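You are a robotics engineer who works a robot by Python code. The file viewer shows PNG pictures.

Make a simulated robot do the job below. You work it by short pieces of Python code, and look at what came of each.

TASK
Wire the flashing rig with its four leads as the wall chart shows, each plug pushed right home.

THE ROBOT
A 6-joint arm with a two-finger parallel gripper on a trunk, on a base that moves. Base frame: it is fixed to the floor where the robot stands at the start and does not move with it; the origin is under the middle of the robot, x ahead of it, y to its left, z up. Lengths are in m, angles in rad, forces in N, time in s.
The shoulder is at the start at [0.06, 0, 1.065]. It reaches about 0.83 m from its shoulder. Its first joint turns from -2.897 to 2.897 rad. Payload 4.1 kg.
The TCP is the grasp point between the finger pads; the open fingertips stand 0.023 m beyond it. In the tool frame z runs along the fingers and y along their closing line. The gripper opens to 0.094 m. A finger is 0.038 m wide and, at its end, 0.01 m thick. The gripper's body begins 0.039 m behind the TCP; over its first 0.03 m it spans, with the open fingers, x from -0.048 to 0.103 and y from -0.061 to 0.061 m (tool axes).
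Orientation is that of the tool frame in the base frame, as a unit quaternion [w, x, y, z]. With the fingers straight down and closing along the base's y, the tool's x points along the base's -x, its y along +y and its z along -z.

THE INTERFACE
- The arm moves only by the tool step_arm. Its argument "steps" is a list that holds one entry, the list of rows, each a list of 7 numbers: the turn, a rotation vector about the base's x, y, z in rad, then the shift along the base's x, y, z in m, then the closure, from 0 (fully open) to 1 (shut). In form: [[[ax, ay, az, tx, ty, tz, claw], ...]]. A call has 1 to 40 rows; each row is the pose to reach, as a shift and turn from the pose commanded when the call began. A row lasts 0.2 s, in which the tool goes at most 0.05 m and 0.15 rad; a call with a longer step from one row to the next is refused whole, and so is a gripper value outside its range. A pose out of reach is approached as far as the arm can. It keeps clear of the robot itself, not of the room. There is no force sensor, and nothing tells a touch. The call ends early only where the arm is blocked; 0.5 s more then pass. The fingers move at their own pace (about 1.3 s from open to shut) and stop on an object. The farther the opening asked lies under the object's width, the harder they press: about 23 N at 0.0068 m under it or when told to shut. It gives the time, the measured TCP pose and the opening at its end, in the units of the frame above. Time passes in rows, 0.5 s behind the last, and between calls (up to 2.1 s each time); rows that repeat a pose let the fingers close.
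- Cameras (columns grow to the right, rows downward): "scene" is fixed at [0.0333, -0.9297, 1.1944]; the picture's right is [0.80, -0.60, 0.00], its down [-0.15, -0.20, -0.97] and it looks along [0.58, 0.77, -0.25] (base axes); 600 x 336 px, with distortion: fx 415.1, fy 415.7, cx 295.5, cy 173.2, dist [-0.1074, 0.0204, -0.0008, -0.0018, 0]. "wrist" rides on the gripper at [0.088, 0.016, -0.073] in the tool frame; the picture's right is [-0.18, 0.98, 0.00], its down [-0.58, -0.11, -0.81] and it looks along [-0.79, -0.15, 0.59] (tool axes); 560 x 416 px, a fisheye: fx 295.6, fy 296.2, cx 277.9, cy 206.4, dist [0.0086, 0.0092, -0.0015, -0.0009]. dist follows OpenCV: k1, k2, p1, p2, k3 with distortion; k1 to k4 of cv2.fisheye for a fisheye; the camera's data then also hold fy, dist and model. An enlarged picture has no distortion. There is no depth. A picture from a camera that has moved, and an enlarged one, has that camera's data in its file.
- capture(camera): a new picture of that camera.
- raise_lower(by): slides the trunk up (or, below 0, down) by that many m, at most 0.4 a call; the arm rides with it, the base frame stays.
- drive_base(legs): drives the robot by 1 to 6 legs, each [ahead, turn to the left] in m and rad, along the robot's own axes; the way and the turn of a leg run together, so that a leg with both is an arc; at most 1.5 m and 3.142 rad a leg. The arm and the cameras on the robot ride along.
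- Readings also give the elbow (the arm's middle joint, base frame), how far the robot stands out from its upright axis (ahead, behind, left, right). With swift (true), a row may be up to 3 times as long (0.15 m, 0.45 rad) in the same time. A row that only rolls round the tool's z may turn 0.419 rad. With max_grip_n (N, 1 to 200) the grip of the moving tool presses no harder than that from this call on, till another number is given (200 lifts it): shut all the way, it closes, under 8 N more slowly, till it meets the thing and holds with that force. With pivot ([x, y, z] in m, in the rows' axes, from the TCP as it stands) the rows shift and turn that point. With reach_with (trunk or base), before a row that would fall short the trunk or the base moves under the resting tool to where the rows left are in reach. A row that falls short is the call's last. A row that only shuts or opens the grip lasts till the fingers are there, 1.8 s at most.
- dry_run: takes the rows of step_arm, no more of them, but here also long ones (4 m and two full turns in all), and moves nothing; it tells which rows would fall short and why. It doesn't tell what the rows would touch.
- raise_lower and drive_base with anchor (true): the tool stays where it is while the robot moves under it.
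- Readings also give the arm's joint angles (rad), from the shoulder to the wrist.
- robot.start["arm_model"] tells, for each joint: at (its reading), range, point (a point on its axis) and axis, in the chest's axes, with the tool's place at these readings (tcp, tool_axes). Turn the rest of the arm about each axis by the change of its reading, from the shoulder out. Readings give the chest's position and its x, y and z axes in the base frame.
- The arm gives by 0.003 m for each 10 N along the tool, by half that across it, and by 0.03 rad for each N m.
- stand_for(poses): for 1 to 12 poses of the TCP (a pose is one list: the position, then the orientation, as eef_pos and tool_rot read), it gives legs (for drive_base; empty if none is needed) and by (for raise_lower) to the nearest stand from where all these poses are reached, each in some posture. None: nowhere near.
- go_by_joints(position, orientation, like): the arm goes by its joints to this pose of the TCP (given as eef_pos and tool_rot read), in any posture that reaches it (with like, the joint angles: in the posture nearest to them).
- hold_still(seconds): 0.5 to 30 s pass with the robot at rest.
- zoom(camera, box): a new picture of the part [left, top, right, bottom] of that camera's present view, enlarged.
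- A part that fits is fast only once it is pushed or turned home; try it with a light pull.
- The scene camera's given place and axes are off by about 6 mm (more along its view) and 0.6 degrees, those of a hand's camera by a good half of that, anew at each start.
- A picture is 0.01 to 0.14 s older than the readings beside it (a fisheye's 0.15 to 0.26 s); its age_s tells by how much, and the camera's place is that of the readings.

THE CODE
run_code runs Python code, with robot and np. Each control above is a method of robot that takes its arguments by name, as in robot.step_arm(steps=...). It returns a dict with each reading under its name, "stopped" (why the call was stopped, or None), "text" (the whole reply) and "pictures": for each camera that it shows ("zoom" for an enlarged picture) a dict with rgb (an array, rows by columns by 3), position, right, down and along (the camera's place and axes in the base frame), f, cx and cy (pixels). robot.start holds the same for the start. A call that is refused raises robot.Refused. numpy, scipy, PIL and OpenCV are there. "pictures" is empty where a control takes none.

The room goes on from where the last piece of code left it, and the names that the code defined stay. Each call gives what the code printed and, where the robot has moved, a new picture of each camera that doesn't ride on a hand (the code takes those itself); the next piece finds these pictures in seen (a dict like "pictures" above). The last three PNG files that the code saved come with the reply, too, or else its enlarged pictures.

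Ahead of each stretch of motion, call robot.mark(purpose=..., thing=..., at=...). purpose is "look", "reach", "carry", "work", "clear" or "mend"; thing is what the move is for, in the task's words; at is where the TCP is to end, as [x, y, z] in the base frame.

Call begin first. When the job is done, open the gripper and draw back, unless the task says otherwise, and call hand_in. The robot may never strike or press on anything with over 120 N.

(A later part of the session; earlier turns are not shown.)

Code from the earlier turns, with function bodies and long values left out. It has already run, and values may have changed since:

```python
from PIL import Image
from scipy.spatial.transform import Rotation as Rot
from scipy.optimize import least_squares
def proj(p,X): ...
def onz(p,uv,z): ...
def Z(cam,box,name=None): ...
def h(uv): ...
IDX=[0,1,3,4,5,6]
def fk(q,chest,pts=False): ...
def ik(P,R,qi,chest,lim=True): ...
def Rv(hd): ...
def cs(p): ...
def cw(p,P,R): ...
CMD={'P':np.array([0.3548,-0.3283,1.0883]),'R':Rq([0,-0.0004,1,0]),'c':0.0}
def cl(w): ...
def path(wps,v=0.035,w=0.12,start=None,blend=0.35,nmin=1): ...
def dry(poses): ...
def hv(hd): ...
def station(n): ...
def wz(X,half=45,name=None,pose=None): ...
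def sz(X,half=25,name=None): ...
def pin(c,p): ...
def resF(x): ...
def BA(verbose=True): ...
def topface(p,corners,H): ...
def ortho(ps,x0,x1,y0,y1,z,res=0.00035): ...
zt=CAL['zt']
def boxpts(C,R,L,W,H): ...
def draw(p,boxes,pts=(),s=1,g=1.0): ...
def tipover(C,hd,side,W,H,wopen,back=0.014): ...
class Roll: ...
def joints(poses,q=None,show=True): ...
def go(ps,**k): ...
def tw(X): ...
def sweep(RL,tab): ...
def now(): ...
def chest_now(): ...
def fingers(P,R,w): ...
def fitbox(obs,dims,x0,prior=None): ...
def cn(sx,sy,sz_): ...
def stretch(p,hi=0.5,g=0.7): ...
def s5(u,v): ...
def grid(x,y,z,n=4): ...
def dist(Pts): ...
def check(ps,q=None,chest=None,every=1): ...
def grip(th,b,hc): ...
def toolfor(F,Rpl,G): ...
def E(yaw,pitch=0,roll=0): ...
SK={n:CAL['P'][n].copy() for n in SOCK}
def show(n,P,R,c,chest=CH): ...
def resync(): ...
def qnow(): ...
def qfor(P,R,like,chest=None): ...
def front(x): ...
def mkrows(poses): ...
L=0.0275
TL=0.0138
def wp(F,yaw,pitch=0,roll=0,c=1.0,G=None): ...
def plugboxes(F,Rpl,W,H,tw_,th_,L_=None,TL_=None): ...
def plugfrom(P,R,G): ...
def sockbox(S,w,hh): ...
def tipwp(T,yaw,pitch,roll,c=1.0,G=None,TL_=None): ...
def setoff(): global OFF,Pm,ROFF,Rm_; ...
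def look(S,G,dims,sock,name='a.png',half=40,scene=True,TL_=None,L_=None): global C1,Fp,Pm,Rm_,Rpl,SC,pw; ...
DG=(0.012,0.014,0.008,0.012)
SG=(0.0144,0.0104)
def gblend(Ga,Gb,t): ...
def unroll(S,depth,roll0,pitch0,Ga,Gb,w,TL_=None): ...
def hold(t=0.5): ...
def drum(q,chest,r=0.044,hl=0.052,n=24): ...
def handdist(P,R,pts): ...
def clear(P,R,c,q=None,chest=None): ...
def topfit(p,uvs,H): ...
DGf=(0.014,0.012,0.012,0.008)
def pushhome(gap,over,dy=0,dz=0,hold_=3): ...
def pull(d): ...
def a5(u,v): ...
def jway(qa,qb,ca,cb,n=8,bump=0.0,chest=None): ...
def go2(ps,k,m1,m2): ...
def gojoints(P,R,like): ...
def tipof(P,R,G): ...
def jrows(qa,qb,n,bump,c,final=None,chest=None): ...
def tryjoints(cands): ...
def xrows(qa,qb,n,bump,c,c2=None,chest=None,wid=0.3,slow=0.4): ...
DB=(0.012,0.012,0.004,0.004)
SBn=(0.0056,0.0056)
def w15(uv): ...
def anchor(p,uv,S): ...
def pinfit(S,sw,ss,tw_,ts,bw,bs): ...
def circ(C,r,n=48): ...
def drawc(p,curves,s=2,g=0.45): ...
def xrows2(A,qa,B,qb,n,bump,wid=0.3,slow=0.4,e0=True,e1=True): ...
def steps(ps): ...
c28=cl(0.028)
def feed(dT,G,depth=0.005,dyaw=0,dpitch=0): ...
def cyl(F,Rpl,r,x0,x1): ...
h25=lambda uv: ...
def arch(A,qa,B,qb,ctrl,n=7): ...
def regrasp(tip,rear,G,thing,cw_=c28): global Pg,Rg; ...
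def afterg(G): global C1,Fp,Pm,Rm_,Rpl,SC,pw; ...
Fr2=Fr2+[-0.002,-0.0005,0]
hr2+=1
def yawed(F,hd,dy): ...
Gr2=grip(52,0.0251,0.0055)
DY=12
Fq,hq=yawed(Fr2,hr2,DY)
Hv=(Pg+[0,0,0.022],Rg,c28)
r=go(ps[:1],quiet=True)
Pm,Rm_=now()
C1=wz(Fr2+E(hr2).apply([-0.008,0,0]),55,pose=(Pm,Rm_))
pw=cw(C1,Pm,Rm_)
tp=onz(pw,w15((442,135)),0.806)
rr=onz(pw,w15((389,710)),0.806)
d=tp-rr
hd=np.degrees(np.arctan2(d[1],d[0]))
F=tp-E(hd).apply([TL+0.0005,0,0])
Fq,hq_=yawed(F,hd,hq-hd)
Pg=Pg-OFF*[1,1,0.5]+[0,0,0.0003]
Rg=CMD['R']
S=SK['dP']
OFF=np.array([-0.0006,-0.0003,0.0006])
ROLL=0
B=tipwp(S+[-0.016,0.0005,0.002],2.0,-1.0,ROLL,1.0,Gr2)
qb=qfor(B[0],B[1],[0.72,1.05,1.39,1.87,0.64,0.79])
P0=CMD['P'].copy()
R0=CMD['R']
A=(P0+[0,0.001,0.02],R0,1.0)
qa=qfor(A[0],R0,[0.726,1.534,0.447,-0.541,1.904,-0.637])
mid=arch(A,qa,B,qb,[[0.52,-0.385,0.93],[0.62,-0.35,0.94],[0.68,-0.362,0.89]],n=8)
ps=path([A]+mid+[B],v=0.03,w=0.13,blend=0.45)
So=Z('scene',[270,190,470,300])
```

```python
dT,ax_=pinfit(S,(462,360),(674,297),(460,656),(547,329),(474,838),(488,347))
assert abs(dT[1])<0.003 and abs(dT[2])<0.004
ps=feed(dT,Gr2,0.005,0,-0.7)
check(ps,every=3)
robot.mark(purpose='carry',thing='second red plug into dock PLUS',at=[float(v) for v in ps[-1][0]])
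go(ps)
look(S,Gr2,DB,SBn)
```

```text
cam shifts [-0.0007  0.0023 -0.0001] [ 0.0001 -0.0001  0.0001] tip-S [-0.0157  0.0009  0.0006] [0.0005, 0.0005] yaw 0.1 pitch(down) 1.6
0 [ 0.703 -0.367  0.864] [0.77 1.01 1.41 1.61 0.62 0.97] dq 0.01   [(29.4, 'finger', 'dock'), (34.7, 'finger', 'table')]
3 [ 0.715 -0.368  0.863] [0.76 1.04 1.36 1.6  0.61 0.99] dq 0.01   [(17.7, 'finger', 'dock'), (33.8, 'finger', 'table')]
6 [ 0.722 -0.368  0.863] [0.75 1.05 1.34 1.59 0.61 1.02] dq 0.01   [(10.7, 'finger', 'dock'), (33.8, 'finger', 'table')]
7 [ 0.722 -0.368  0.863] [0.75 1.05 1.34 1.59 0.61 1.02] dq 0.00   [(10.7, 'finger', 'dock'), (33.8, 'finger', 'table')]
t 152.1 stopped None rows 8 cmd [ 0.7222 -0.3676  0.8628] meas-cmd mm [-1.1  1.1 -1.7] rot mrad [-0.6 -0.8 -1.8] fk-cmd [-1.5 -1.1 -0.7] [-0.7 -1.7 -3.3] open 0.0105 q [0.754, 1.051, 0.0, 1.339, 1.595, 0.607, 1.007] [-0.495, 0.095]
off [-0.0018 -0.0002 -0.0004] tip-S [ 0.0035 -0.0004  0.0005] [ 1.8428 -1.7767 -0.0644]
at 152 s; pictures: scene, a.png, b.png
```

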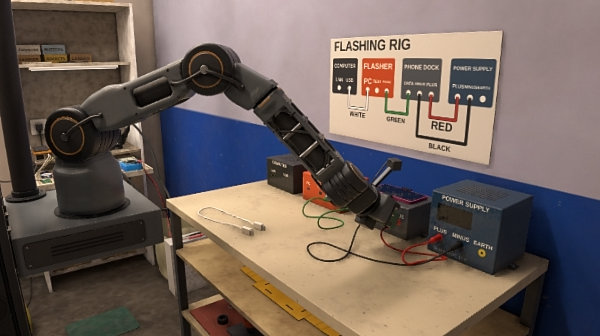

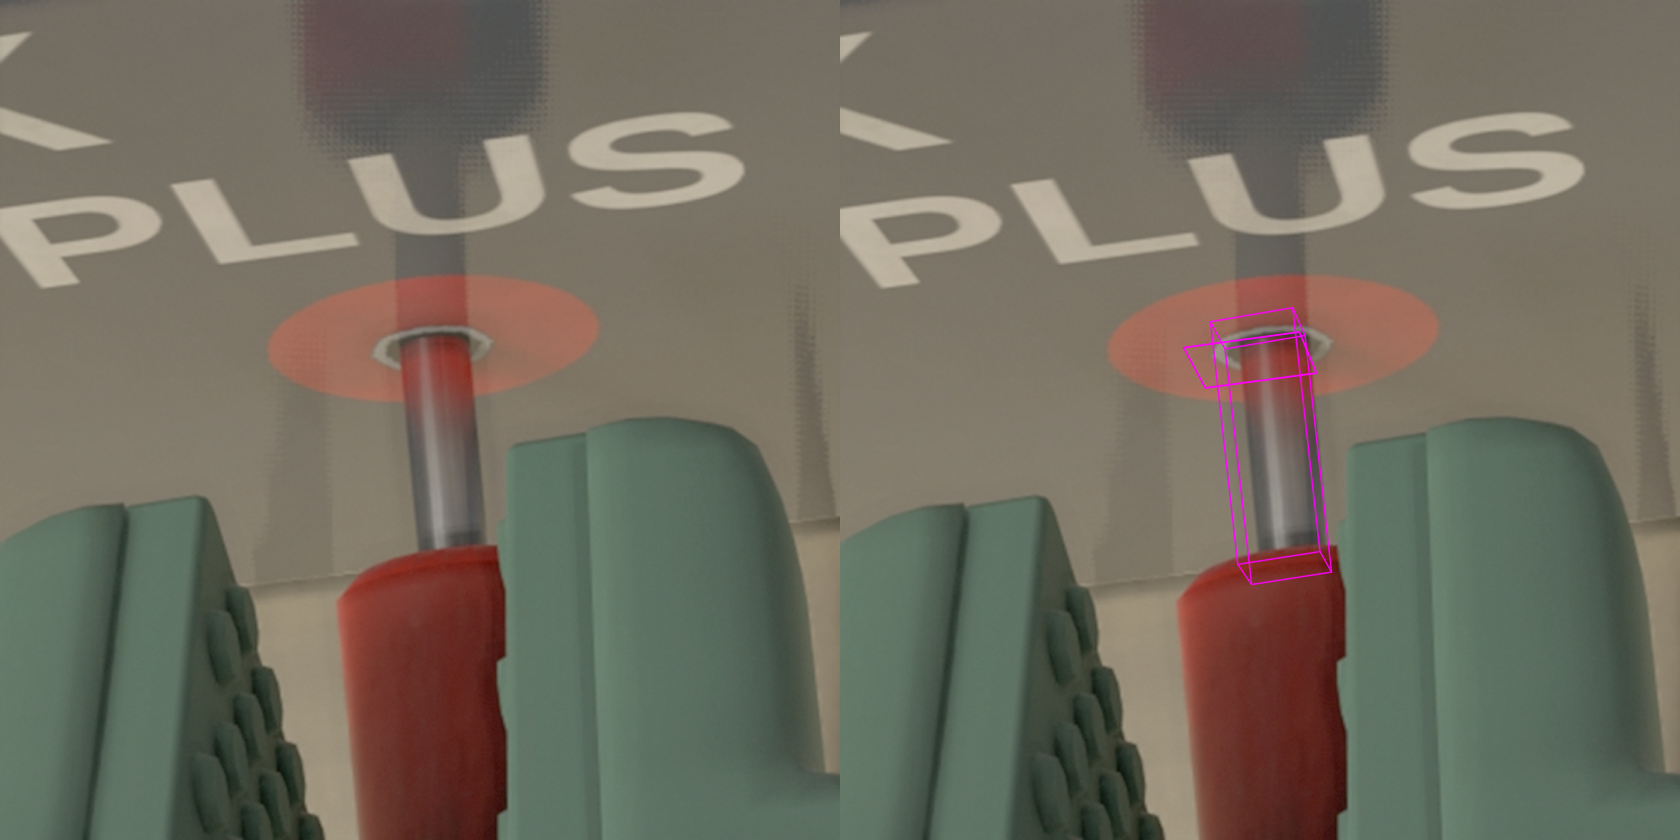

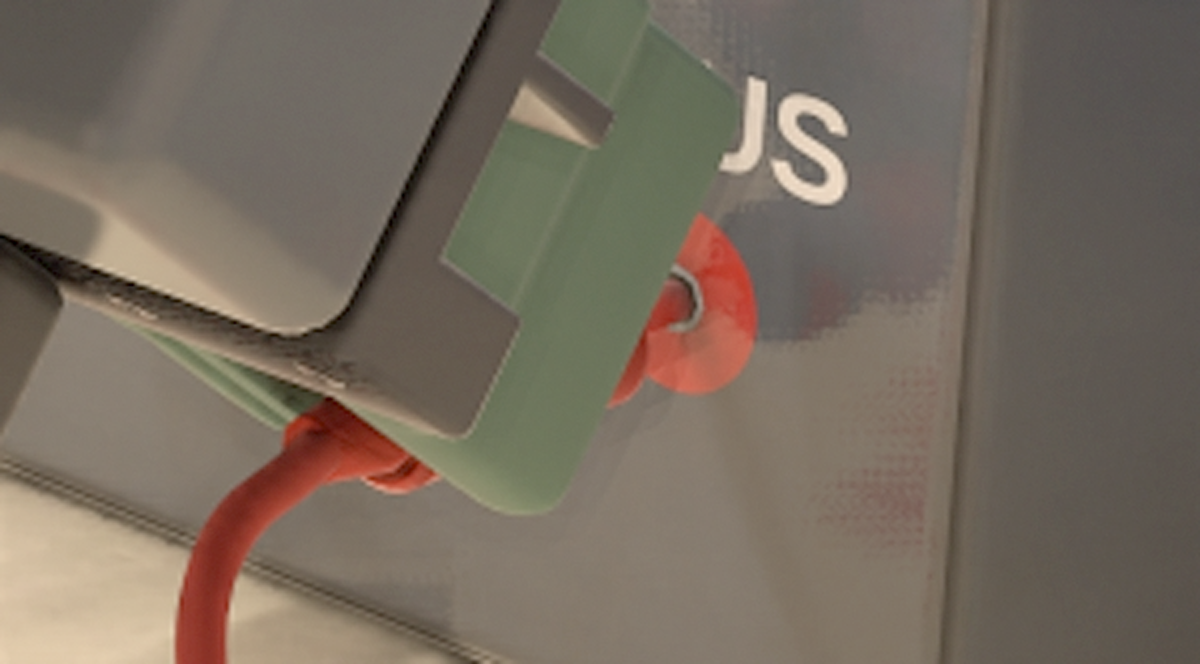

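```python
ps=pushhome(0.0097,0.008,hold_=2)[2:]
robot.mark(purpose='work',thing='press red plug home in dock PLUS',at=[float(v) for v in CMD['P']+[0.0097,0,0]])
go(ps)
look(S,Gr2,DB,SBn)
```

```text
t 153.8 stopped None rows 8 cmd [ 0.7399 -0.3676  0.8628] meas-cmd mm [-7.6 -1.9  0.4] rot mrad [ 4.5 14.5 -3.6] fk-cmd [-6.9 -0.9 -1.7] [ 5.5 16.8 -3.3] open 0.0105 q [0.737, 1.077, 0.0, 1.278, 1.524, 0.59, 1.101] [-0.495, 0.095]
off [-0.0075 -0.001  -0.0003] tip-S [ 0.0151 -0.0012 -0.0003] [ 1.7999 -0.7906  0.3009]
at 154 s; pictures: scene, a.png, b.png
```

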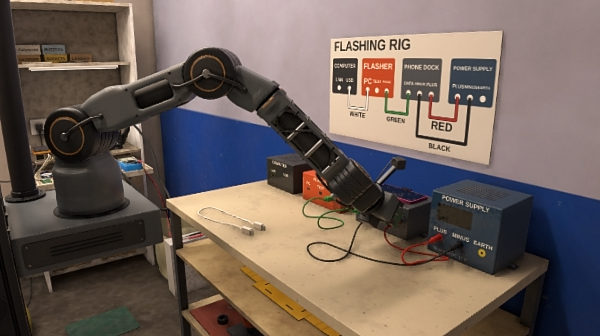

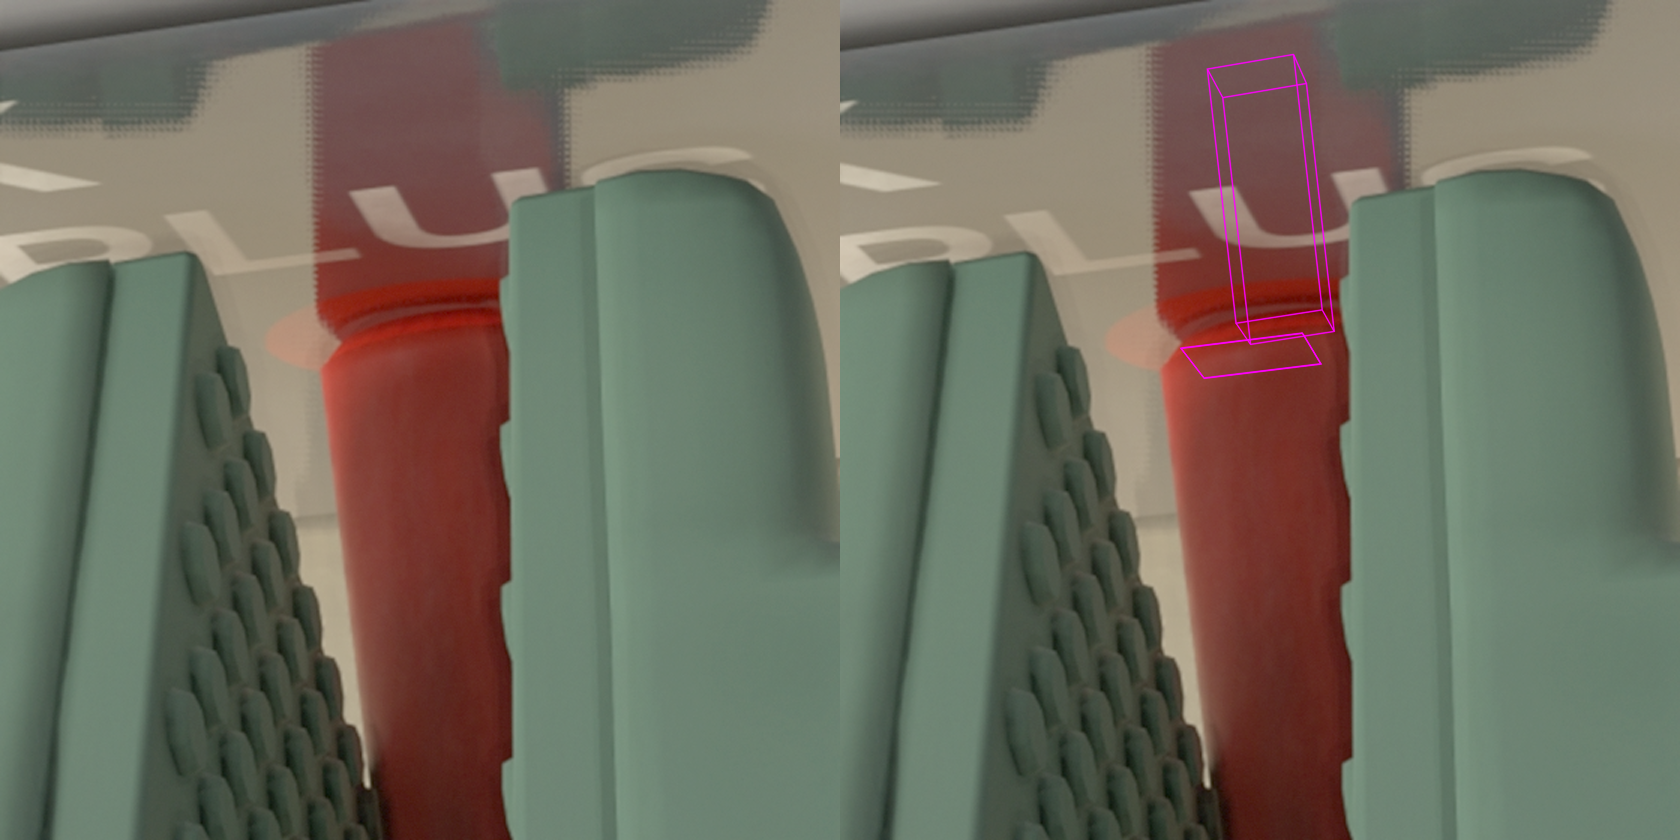

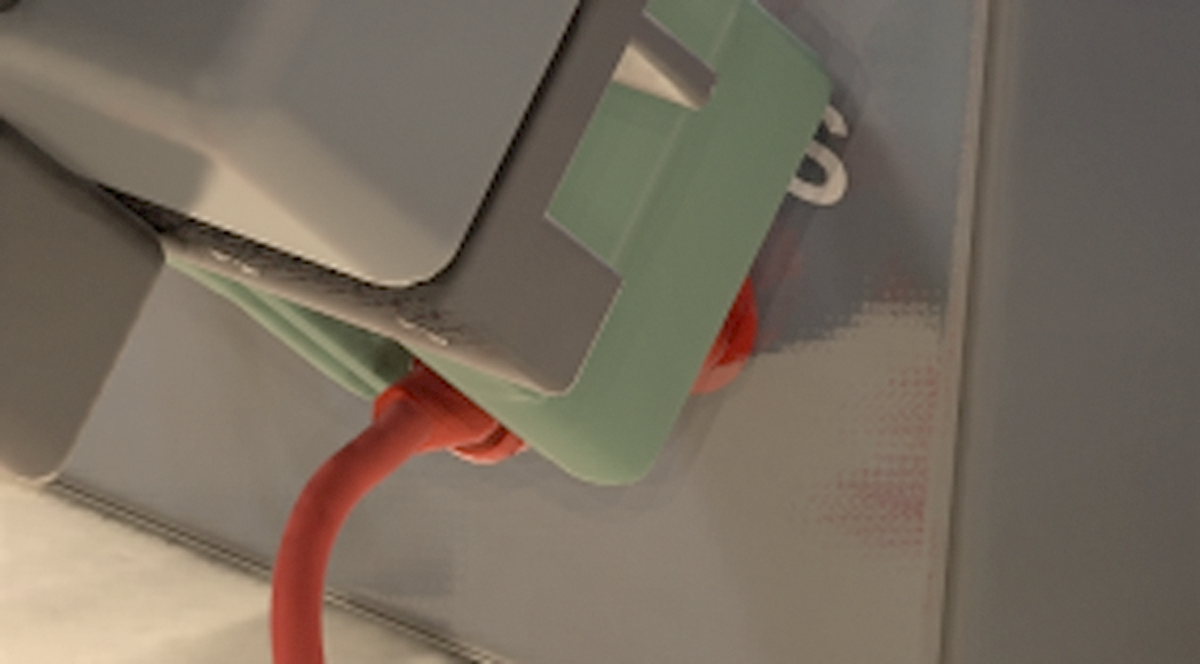

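```python
Cz=wz(S,18,pose=(Pm,Rm_));pz=cw(Cz,Pm,Rm_)
Image.fromarray(draw(pz,[],s=2,g=0.7)).save('a.png')
print(proj(pz,S),proj(pz,S-[0.001,0,0]),proj(pz,S+[0,0,0.001]),proj(pz,S+[0,0.001,0]))
```

```text
[[280.3413 283.2208]] [[281.5856 298.9052]] [[277.6308 279.2734]] [[264.9569 285.1107]]
at 154 s; pictures: a.png
```

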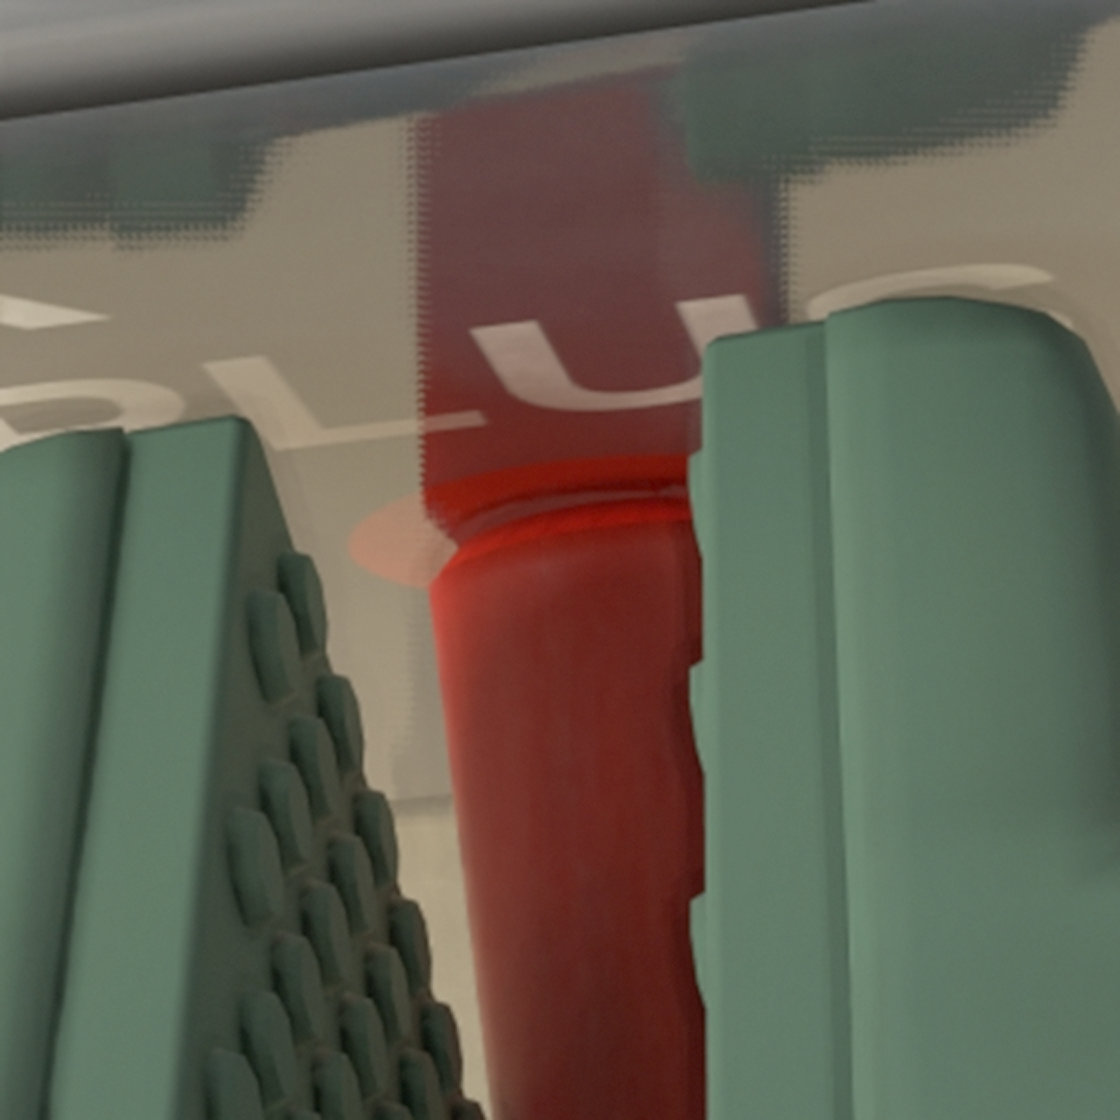

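```python
ps=pull(0.0095)
robot.mark(purpose='work',thing='light pull on red plug in dock PLUS',at=[float(v) for v in ps[-1][0]])
go(ps)
Pm,Rm_=now();print(Pm-CMD['P'])
Cz=wz(S,18,pose=(Pm,Rm_));pz=cw(Cz,Pm,Rm_)
Image.fromarray(draw(pz,[],s=1.5,g=0.7)).save('a.png')
Sw=Z('scene',[232,215,276,240]);Image.fromarray(draw(cs(Sw),[],s=2,g=1.3)).save('b.png')
So=Z('scene',[170,150,370,260]);Image.fromarray(draw(cs(So),[],s=2.5,g=1.0)).save('c.png')
```

```text
t 154.9 stopped None rows 5 cmd [ 0.7304 -0.3676  0.8628] meas-cmd mm [ 1.6 -1.5  0.2] rot mrad [ 0.3  1.  -3.6] fk-cmd [-0.1 -1.4 -0.6] [ 0.5  0.8 -4.6] open 0.0105 q [0.742, 1.07, 0.0, 1.297, 1.567, 0.597, 1.052] [-0.495, 0.095]
[ 0.0001 -0.0012  0.0004]
at 155 s; pictures: scene, a.png, b.png, c.png
```

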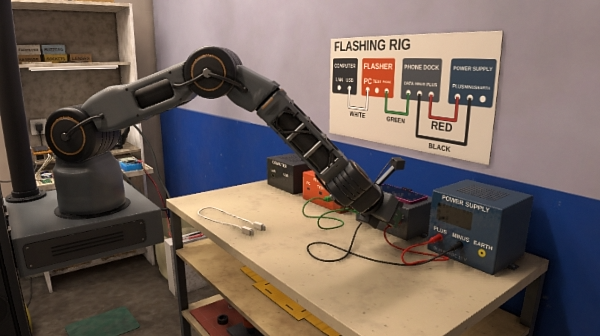

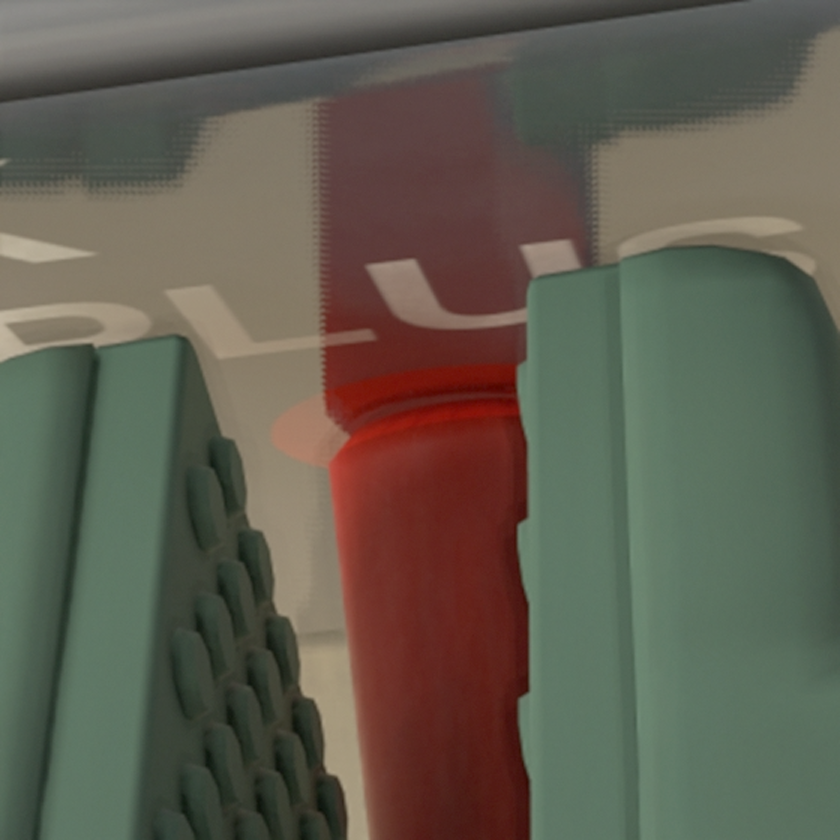

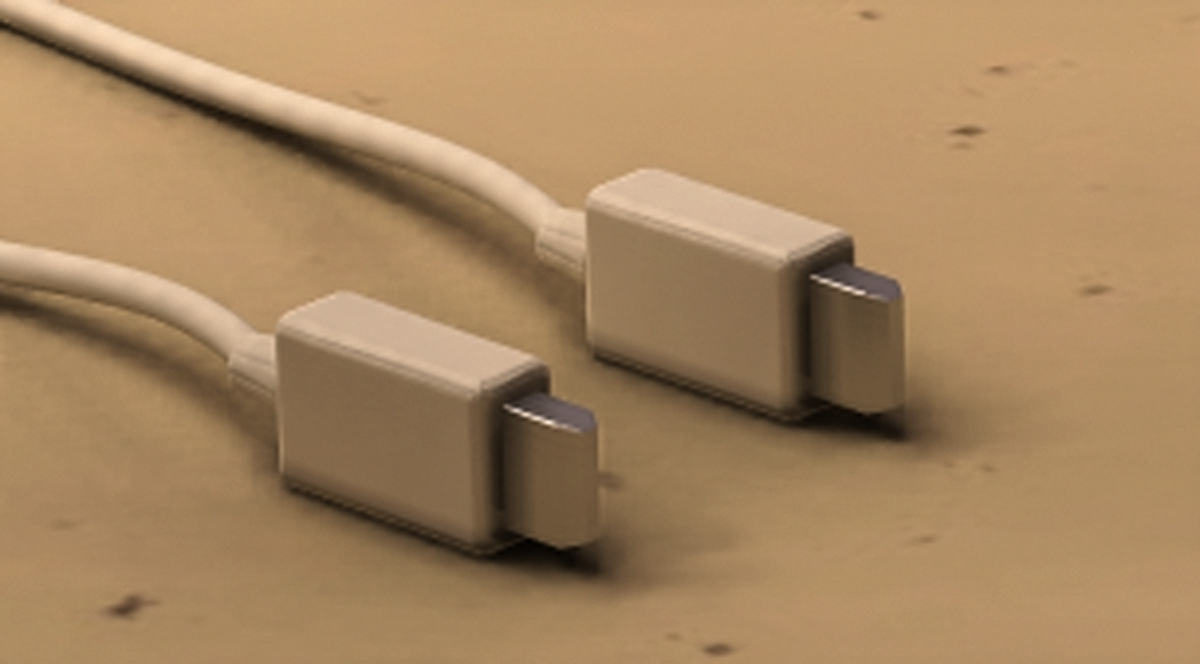

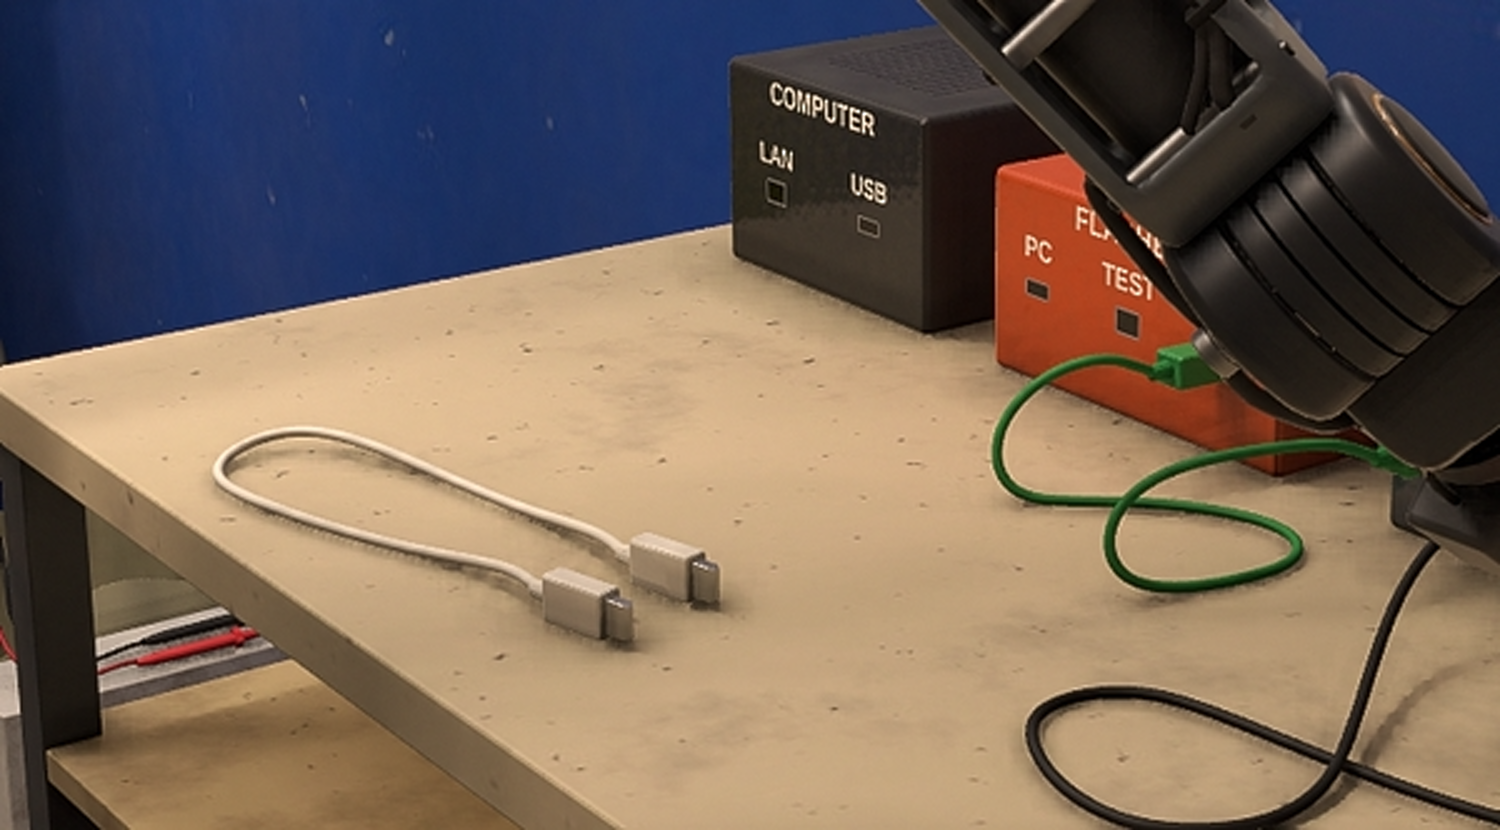

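```python
print(DG,DGf,SG)
p=cs(Sw)
# side face (toward camera) corners and top corners, sharp-cornered estimates
def fitw(p,obs,x0):
    def pts(x):
        F=np.array([x[0],x[1],zt+x[3]/2]);R=E(x[2])
        return np.array([F+R.apply([a*L,b*x[4]/2,c*x[3]/2]) for (a,b,c),_ in obs])
    f=lambda x:(proj(p,pts(x))-np.array([h(uv) for _,uv in obs])).ravel()
    s=least_squares(f,x0,x_scale=[1e-3,1e-3,1,1e-3,1e-3]);print(np.round(s.x,4),np.round(s.fun,1));return s.x
w2=fitw(p,[((-1,-1,1),(584,198)),((-1,1,1),(650,163)),((0,-1,1),(785,264)),((0,1,1),(855,232)),((-1,-1,-1),(591,356)),((0,-1,-1),(786,424))],[0.53,-0.14,-77,0.016,0.009])
w1=fitw(p,[((-1,-1,1),(274,320)),((-1,1,1),(342,286)),((0,-1,1),(478,391)),((0,1,1),(551,358)),((-1,-1,-1),(283,484)),((0,-1,-1),(481,557))],[0.49,-0.15,-77,0.016,0.009])
bx=sum([plugboxes(np.array([w[0],w[1],zt+w[3]/2]),E(w[2]),w[4],w[3],0.0045,0.012) for w in (w1,w2)],[])
Image.fromarray(draw(p,bx,s=2,g=1.3)).save('b.png')
```

```text
(0.012, 0.014, 0.008, 0.012) (0.014, 0.012, 0.012, 0.008) (0.0144, 0.0104)
[  0.5338  -0.1371 -78.5704   0.0163   0.009 ] [-1.  -3.3  0.9  0.9  0.4  0.1  0.3  2.3 -2.3 -1.9  1.7  1.7]
[  0.4953  -0.1461 -78.014    0.0164   0.0088] [-0.8 -2.7  1.1  0.4  0.5  0.  -0.1  2.1 -2.4 -1.6  1.6  1.4]
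at 155 s; pictures: b.png
```

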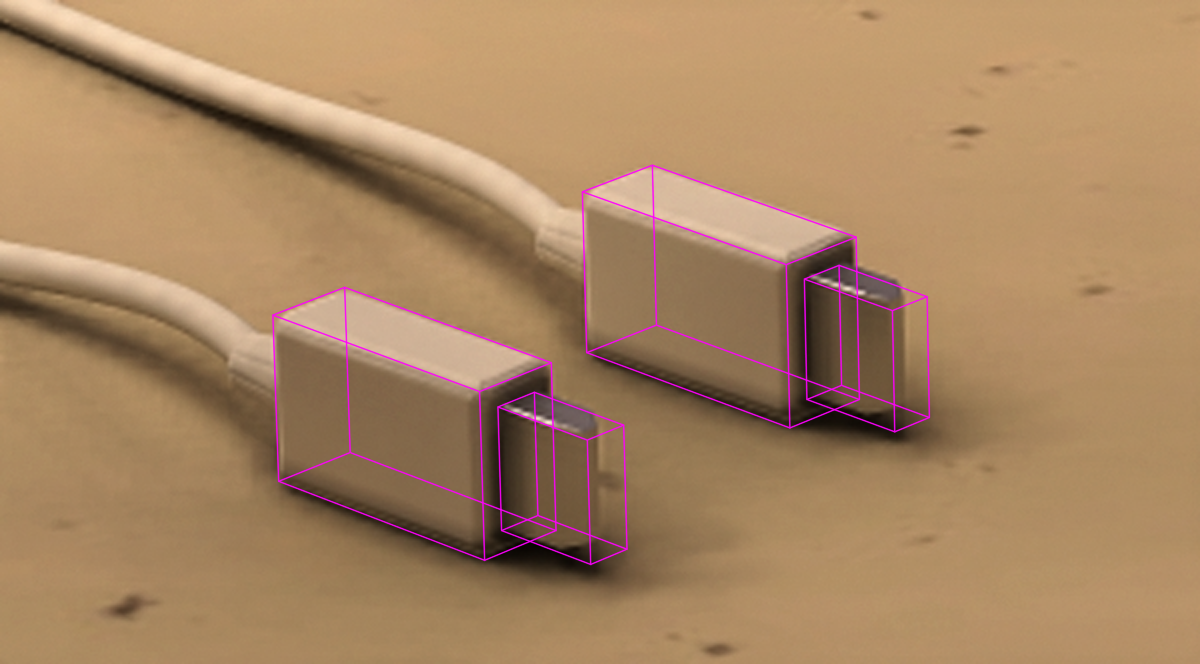

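```python
TLw=0.012;DW=(0.009,0.016,0.0045,0.012)
Fw2=np.array([w2[0],w2[1],0.808]);hw2=-77.5
Gw=grip(62,0.0225,0.004)
Pg,Rg=toolfor(Fw2,E(hw2),Gw);show('grasp',Pg,Rg,c28,chest_now())
OFF=np.zeros(3);ROFF=Rot.identity()
for n in ('PC','USB'):
    P,R,c=tipwp(SK[n]+[0.004,0,0],0,8.2,-90,cl(0.008),Gw,TLw);show(n,P,R,c,chest_now())
    P,R,c=tipwp(SK[n]+[TLw,0,0],0,0,0,cl(0.016),grip(58,0.023,0.009),TLw);show(n+' up',P,R,c,chest_now())
    for th in (25,35):
        R=E(0,-th)*Rv(0);P=SK[n]+[-0.004,0,-0.003]-R.apply([-0.019,0,0.023]);show(n+' def%d'%th,P,R,cl(0.016),chest_now())
# least tilt about the pad patch
patch=np.array([-0.0225,0,0.002])
def tilted(S,depth,p_,r_,dz=0,G=None,yaw=0):
    G=G or Gw;Rl=E(0,0,-90);C=S+[depth-TLw,0,dz]+Rl.apply(patch);Rt=E(yaw,p_,-90+r_)
    return C+Rt.apply(G[0]-patch),Rt*G[1]
for p_,r_ in ((8,0),(10,0),(12,0),(7,3),(8,3),(8,4),(7,5),(6,6),(8,5),(6,8)):
    P,R=tilted(SK['PC'],TLw,p_,r_);print(p_,r_,'tot %.1f'%np.hypot(p_,r_),clear(P,R,cl(0.008))[:4])
```

```text
grasp [-0.15  0.83  2.24 -1.6   1.08 -0.08] [(4.0, 'finger', 'table'), (10.8, 'block', 'table'), (27.4, 'rail', 'table'), (34.5, 'body', 'table')]
PC [-0.19  1.04  1.89 -2.43  1.28 -1.78] [(2.7, 'rail', 'table'), (5.3, 'body', 'table'), (10.4, 'finger', 'flasher'), (20.2, 'j7', 'table')]
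PC [-0.19  1.04  1.89  0.71 -1.28  1.37] [(2.7, 'rail', 'table'), (5.3, 'body', 'table'), (10.4, 'finger', 'flasher'), (20.2, 'j7', 'table')]
PC def25 [ 0.07  0.79  1.71  0.14  0.21 -0.2 ] [(3.9, 'finger', 'flasher'), (20.7, 'finger', 'table'), (27.3, 'rail', 'flasher'), (28.7, 'block', 'flasher')]
PC def35 [ 0.07  0.78  1.82 -0.53 -0.08  0.47] [(3.9, 'finger', 'flasher'), (14.9, 'finger', 'table'), (32.8, 'cam', 'table'), (33.3, 'block', 'flasher')]
PC def35 [ 0.07  0.78  1.82  2.62  0.08 -2.68] [(3.9, 'finger', 'flasher'), (14.9, 'finger', 'table'), (32.8, 'cam', 'table'), (33.3, 'block', 'flasher')]
USB [-0.45  1.08  1.75 -2.14  1.27 -1.9 ] [(2.6, 'rail', 'table'), (5.3, 'body', 'table'), (10.2, 'finger', 'computer'), (20.2, 'j7', 'table')]
USB [-0.45  1.08  1.75  1.   -1.27  1.24] [(2.6, 'rail', 'table'), (5.3, 'body', 'table'), (10.2, 'finger', 'computer'), (20.2, 'j7', 'table')]
USB up [-0.2   0.81  1.95 -2.85  0.65 -0.12] [(2.6, 'finger', 'computer'), (30.7, 'finger', 'table'), (42.7, 'block', 'table'), (52.2, 'rail', 'computer')]
USB def25 [-0.17  0.8   1.68 -0.31  0.24  0.46] [(3.7, 'finger', 'computer'), (18.7, 'block', 'computer'), (20.7, 'finger', 'table'), (24.1, 'rail', 'computer')]
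USB def25 [-0.17  0.8   1.68  2.83 -0.24 -2.68] [(3.7, 'finger', 'computer'), (18.7, 'block', 'computer'), (20.7, 'finger', 'table'), (24.1, 'rail', 'computer')]
USB def35 [-0.18  0.79  1.79 -2.01  0.11  2.16] [(3.7, 'finger', 'computer'), (14.9, 'finger', 'table'), (25.2, 'block', 'computer'), (32.8, 'cam', 'table')]
USB def35 [-0.18  0.79  1.79  1.13 -0.11 -0.98] [(3.7, 'finger', 'computer'), (14.9, 'finger', 'table'), (25.2, 'block', 'computer'), (32.8, 'cam', 'table')]
8 0 tot 8.0 [(-2.4, 'rail', 'table'), (0.2, 'body', 'table'), (2.7, 'finger', 'flasher'), (15.0, 'j7', 'table')]
10 0 tot 10.0 [(-1.0, 'rail', 'table'), (2.2, 'body', 'table'), (2.4, 'finger', 'flasher'), (17.9, 'j7', 'table')]
12 0 tot 12.0 [(0.5, 'rail', 'table'), (2.0, 'finger', 'flasher'), (4.2, 'body', 'table'), (20.8, 'j7', 'table')]
7 3 tot 7.6 [(0.2, 'rail', 'table'), (2.8, 'finger', 'flasher'), (3.1, 'body', 'table'), (18.7, 'j7', 'table')]
8 3 tot 8.5 [(0.9, 'rail', 'table'), (2.6, 'finger', 'flasher'), (4.1, 'body', 'table'), (20.1, 'j7', 'table')]
8 4 tot 8.9 [(2.0, 'rail', 'table'), (2.5, 'finger', 'flasher'), (5.4, 'body', 'table'), (21.8, 'j7', 'table')]
7 5 tot 8.6 [(1.5, 'rail', 'table'), (2.7, 'finger', 'flasher'), (4.7, 'body', 'table'), (20.8, 'j7', 'table')]
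6 6 tot 8.5 [(0.8, 'rail', 'table'), (2.9, 'finger', 'flasher'), (3.8, 'body', 'table'), (19.4, 'j7', 'table')]
8 5 tot 9.4 [(2.4, 'finger', 'flasher'), (2.6, 'rail', 'table'), (6.1, 'body', 'table'), (22.8, 'j7', 'table')]
6 8 tot 10.0 [(1.6, 'rail', 'table'), (2.8, 'finger', 'flasher'), (4.8, 'body', 'table'), (20.7, 'j7', 'table')]
at 155 s; pictures: none, as the robot has not moved
```

```python
for nm,F in (('w2',Fw2),('w1',np.array([w1[0],w1[1],0.808]))):
  for hd in (-100,-90,-77.5,-70,-62):
    o=[]
    for th in (55,62,68):
        P,R=toolfor(F,E(hd),grip(th,0.0225,0.004))
        q,e=ik(P,R,[-0.15,0.83,0,2.24,1.54,-1.08,3.06],chest_now(),lim=False);o.append(np.round(q[[3,4,5,6]],2))
    print(nm,hd,*o)
```

```text
w2 -100 [ 2.02  2.01 -1.06  2.82] [ 1.98  1.99 -1.18  2.87] [ 1.94  1.98 -1.28  2.9 ]
w2 -90 [ 2.13  1.82 -1.    2.89] [ 2.1   1.81 -1.12  2.94] [ 2.06  1.81 -1.22  2.98]
w2 -77.5 [ 2.26  1.54 -0.95  3.  ] [ 2.24  1.55 -1.08  3.06] [ 2.21  1.56 -1.19  3.1 ]
w2 -70 [ 2.33  1.36 -0.95  3.07] [ 2.32  1.37 -1.08  3.13] [ 2.29  1.39 -1.19  3.18]
w2 -62 [ 2.41  1.14 -0.96  3.14] [ 2.39  1.17 -1.11  3.21] [ 2.37  1.2  -1.23  3.25]
w1 -100 [ 2.16  1.94 -1.02  2.93] [ 2.12  1.94 -1.14  2.97] [ 2.08  1.94 -1.23  3.  ]
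w1 -90 [ 2.26  1.74 -0.97  3.  ] [ 2.23  1.75 -1.09  3.05] [ 2.2   1.76 -1.2   3.09]
w1 -77.5 [ 2.39  1.45 -0.96  3.12] [ 2.36  1.48 -1.08  3.18] [ 2.33  1.51 -1.19  3.22]
w1 -70 [ 2.46  1.26 -0.97  3.2 ] [ 2.44  1.3  -1.11  3.26] [ 2.41  1.34 -1.22  3.3 ]
w1 -62 [ 2.53  1.05 -1.01  3.26] [ 2.51  1.1  -1.16  3.32] [ 2.48  1.14 -1.28  3.37]
at 155 s; pictures: none, as the robot has not moved
```

```python
Fw2=np.array([w2[0]-0.001,w2[1]-0.0015,0.808]);hw2=-77.5
Pg,Rg=toolfor(Fw2,E(hw2),Gw);Hv=(Pg+[0,0,0.024],Rg,c28)
qb=qfor(Hv[0],Rg,[-0.15,0.83,2.24,-1.6,1.08,-0.08]);print(qb)
P0=CMD['P'].copy();R0=CMD['R']
A=(P0+[-0.015,0,0.03],R0,c28);qa=qfor(A[0],R0,[0.742,1.07,1.297,1.567,0.597,1.052])
def arch2(A,qa,B,qb,ctrl,n=10,d6=0.0):
    from math import comb
    C=[A[0]]+[np.array(c,float) for c in ctrl]+[B[0]];m=len(C)-1;out=[]
    for t in np.linspace(0,1,n+1)[1:-1]:
        q=np.array(qa)+(np.array(qb)-qa)*t;q[5]+=d6*np.sin(np.pi*t);R=fk(q,chest_now())[1]
        out.append((sum(comb(m,i)*t**i*(1-t)**(m-i)*C[i] for i in range(m+1)),R,A[2]+(B[2]-A[2])*t))
    return out
mid=arch2(A,qa,Hv,qb,[[0.64,-0.33,0.93],[0.54,-0.15,0.92]],d6=-0.2)
ps=[(P0,R0,c28)]+path([A]+mid+[Hv],v=0.03,w=0.143,start=(P0,R0,c28),blend=0.45)
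ps.append(ps[-1]);print(len(ps))
steps(ps);check(ps,every=2);dry(ps)
```

```text
[-0.1492  0.7469  0.      2.2747 -1.5754  1.0776 -0.1361]
41
[(0, 0.0), (7, 0.0), (21, 0.01), (12, 0.11), (9, 0.14), (9, 0.14), (9, 0.14), (9, 0.14), (10, 0.14), (10, 0.14), (10, 0.14), (10, 0.14), (10, 0.14), (11, 0.14), (11, 0.14), (11, 0.14), (11, 0.14), (11, 0.14), (11, 0.14), (11, 0.14), (11, 0.14), (11, 0.14), (11, 0.14), (11, 0.14), (10, 0.14), (10, 0.14), (10, 0.14), (10, 0.14), (10, 0.14), (9, 0.14), (9, 0.14), (9, 0.14), (8, 0.14), (8, 0.14), (8, 0.14), (8, 0.14), (7, 0.14), (7, 0.14), (5, 0.11), (2, 0.04), (0, 0.0)]
0 [ 0.73  -0.368  0.863] [0.74 1.07 1.3  1.57 0.6  1.05] dq 0.00   [(2.0, 'finger', 'dock'), (33.8, 'finger', 'table')]
2 [ 0.718 -0.367  0.888] [0.76 0.99 1.37 1.54 0.61 1.06] dq 0.06   [(14.6, 'finger', 'dock'), (58.5, 'finger', 'table')]
4 [ 0.703 -0.359  0.898] [0.77 0.94 1.37 1.24 0.67 1.11] dq 0.16   [(25.6, 'finger', 'dock'), (66.2, 'finger', 'table')]
6 [ 0.689 -0.349  0.903] [0.76 0.92 1.35 0.98 0.75 1.11] dq 0.12   [(36.8, 'finger', 'dock'), (69.6, 'finger', 'table')]
8 [ 0.675 -0.337  0.907] [0.75 0.89 1.34 0.77 0.83 1.04] dq 0.10   [(50.3, 'finger', 'dock'), (73.2, 'finger', 'table')]
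10 [ 0.661 -0.322  0.91 ] [0.73 0.87 1.34 0.6  0.9  0.94] dq 0.08   [(65.9, 'finger', 'dock'), (77.0, 'finger', 'table')]
12 [ 0.648 -0.307  0.913] [0.69 0.84 1.36 0.45 0.96 0.81] dq 0.07   [(80.7, 'finger', 'table'), (83.9, 'finger', 'dock')]
14 [ 0.634 -0.29   0.914] [0.65 0.81 1.39 0.31 1.01 0.68] dq 0.07   [(84.0, 'finger', 'table'), (100.8, 'finger', 'dock')]
16 [ 0.621 -0.273  0.914] [0.61 0.78 1.44 0.18 1.04 0.53] dq 0.07   [(86.5, 'finger', 'table'), (104.2, 'rail', 'dock')]
18 [ 0.608 -0.255  0.913] [0.55 0.75 1.49 0.06 1.06 0.4 ] dq 0.07   [(87.0, 'finger', 'table'), (109.2, 'rail', 'dock')]
20 [ 0.596 -0.237  0.912] [ 0.5   0.72  1.56 -0.07  1.06  0.27] dq 0.06   [(83.3, 'finger', 'table'), (118.0, 'rail', 'dock')]
22 [ 0.585 -0.219  0.909] [ 0.43  0.69  1.62 -0.2   1.07  0.15] dq 0.06   [(78.6, 'finger', 'table'), (122.7, 'block', 'dock')]
24 [ 0.574 -0.201  0.906] [ 0.36  0.67  1.7  -0.33  1.06  0.04] dq 0.07   [(73.1, 'finger', 'table'), (123.0, 'rail', 'table')]
26 [ 0.564 -0.184  0.901] [ 0.28  0.66  1.78 -0.47  1.05 -0.04] dq 0.07   [(67.2, 'finger', 'table'), (112.8, 'rail', 'table')]
28 [ 0.555 -0.168  0.896] [ 0.2   0.65  1.86 -0.62  1.04 -0.11] dq 0.08   [(61.0, 'finger', 'table'), (102.1, 'rail', 'table')]
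30 [ 0.547 -0.152  0.89 ] [ 0.12  0.65  1.94 -0.78  1.02 -0.16] dq 0.08   [(54.6, 'finger', 'table'), (91.1, 'block', 'table')]
32 [ 0.54  -0.138  0.883] [ 0.04  0.65  2.03 -0.96  1.02 -0.18] dq 0.09   [(48.1, 'finger', 'table'), (76.8, 'block', 'table')]
34 [ 0.534 -0.126  0.875] [-0.03  0.67  2.11 -1.14  1.02 -0.18] dq 0.10   [(41.6, 'finger', 'table'), (62.3, 'block', 'table')]
36 [ 0.529 -0.115  0.865] [-0.1   0.7   2.19 -1.35  1.04 -0.16] dq 0.11   [(34.7, 'finger', 'table'), (48.0, 'block', 'table')]
38 [ 0.526 -0.107  0.857] [-0.14  0.74  2.26 -1.55  1.07 -0.14] dq 0.08   [(28.8, 'finger', 'table'), (36.3, 'block', 'table')]
40 [ 0.526 -0.106  0.856] [-0.15  0.75  2.27 -1.58  1.08 -0.14] dq 0.00   [(28.0, 'finger', 'table'), (34.8, 'block', 'table')]
Traceback (most recent call last):
  File "code125", line 17, in <module>
    steps(ps);check(ps,every=2);dry(ps)
                                ~~~^^^^
  File "code19", line 38, in dry
    d=robot.dry_run(steps=[mkrows(poses)]);print(d['text']);return d
Refused: the rows must be a list of 1 to 40 entries
at 155 s; pictures: none, as the robot has not moved
```

```python
Gw=grip(60,0.023,0.004)
def yawed(F,hd,dy,a=0.0235): return F-E(hd).apply([a,0,0])+E(hd+dy).apply([a,0,0]),hd+dy
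Fq,hq=yawed(Fw2,hw2,-10.5,0.022)
Pg,Rg=toolfor(Fq,E(hq),Gw);Hv=(Pg+[0,0,0.024],Rg,c28)
qb=qfor(Hv[0],Rg,[-0.1,0.83,2.1,1.8,-1.1,2.9]);print(qb,qfor(Pg,Rg,qb[IDX]))
rel=[(P0,R0,c28),(P0+[-0.002,0,0.006],R0,c28),(P0+[-0.007,0,0.018],R0,c28),(P0+[-0.015,0.002,0.033],R0,c28)]
qa=qfor(rel[-1][0],R0,[0.742,1.07,1.297,1.567,0.597,1.052])
xr=xrows2(rel[-1],qa,Hv,qb,22,0.14,e0=False)
ps=rel+xr+[xr[-1]]
steps(ps);check(ps,every=2);dry(ps+[(Pg+[0,0,z],Rg,c28) for z in (0.015,0.007,0)]);
```

```text
[-0.1374  0.7559  0.      2.1784  1.7875 -1.0803  2.9072] [-0.1374  0.8343  0.      2.1466  1.7629 -1.0708  2.9591]
[(0, 0.0), (6, 0.0), (13, 0.0), (17, 0.0), (17, 0.13), (17, 0.12), (16, 0.12), (16, 0.12), (16, 0.07), (14, 0.05), (13, 0.05), (12, 0.05), (13, 0.05), (15, 0.05), (17, 0.06), (19, 0.09), (20, 0.11), (21, 0.11), (22, 0.11), (22, 0.11), (22, 0.11), (22, 0.1), (22, 0.1), (22, 0.1), (16, 0.08), (5, 0.03), (0, 0.0)]
0 [ 0.73  -0.368  0.863] [0.74 1.07 1.3  1.57 0.6  1.05] dq 0.00   [(2.0, 'finger', 'dock'), (33.8, 'finger', 'table')]
2 [ 0.723 -0.368  0.881] [0.75 1.01 1.35 1.55 0.61 1.06] dq 0.04   [(9.0, 'finger', 'dock'), (51.8, 'finger', 'table')]
4 [ 0.723 -0.351  0.898] [0.71 0.93 1.44 1.56 0.53 1.19] dq 0.12   [(9.2, 'finger', 'dock'), (66.9, 'finger', 'table')]
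6 [ 0.732 -0.319  0.901] [0.62 0.86 1.52 1.59 0.35 1.43] dq 0.12   [(4.1, 'finger', 'dock'), (60.0, 'rail', 'dock')]
8 [ 0.733 -0.288  0.901] [0.53 0.81 1.59 1.62 0.19 1.62] dq 0.08   [(2.7, 'finger', 'dock'), (53.5, 'rail', 'dock')]
10 [ 0.728 -0.261  0.898] [0.46 0.77 1.66 1.62 0.05 1.65] dq 0.07   [(-0.9, 'finger', 'dock'), (53.0, 'rail', 'dock')]
12 [ 0.72  -0.238  0.894] [ 0.39  0.74  1.72  1.62 -0.08  1.65] dq 0.06   [(5.9, 'finger', 'dock'), (51.7, 'finger', 'flasher')]
14 [ 0.704 -0.212  0.887] [ 0.31  0.72  1.78  1.63 -0.23  1.71] dq 0.08   [(28.6, 'finger', 'dock'), (40.7, 'finger', 'flasher')]
16 [ 0.679 -0.183  0.875] [ 0.22  0.7   1.86  1.66 -0.4   1.93] dq 0.12   [(43.7, 'finger', 'table'), (49.5, 'finger', 'flasher')]
18 [ 0.646 -0.158  0.863] [ 0.13  0.7   1.94  1.69 -0.57  2.17] dq 0.12   [(31.6, 'finger', 'table'), (66.9, 'block', 'table')]
20 [ 0.609 -0.136  0.854] [ 0.04  0.71  2.02  1.72 -0.74  2.42] dq 0.12   [(22.4, 'finger', 'table'), (52.4, 'block', 'table')]
22 [ 0.568 -0.119  0.851] [-0.05  0.73  2.1   1.76 -0.91  2.66] dq 0.12   [(20.2, 'finger', 'table'), (41.3, 'block', 'table')]
24 [ 0.533 -0.107  0.855] [-0.13  0.75  2.17  1.78 -1.06  2.88] dq 0.09   [(26.4, 'finger', 'table'), (37.4, 'block', 'table')]
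26 [ 0.528 -0.106  0.856] [-0.14  0.76  2.18  1.79 -1.08  2.91] dq 0.00   [(28.0, 'finger', 'table'), (37.4, 'block', 'table')]
every row is in reach
at 155 s; pictures: scene
```

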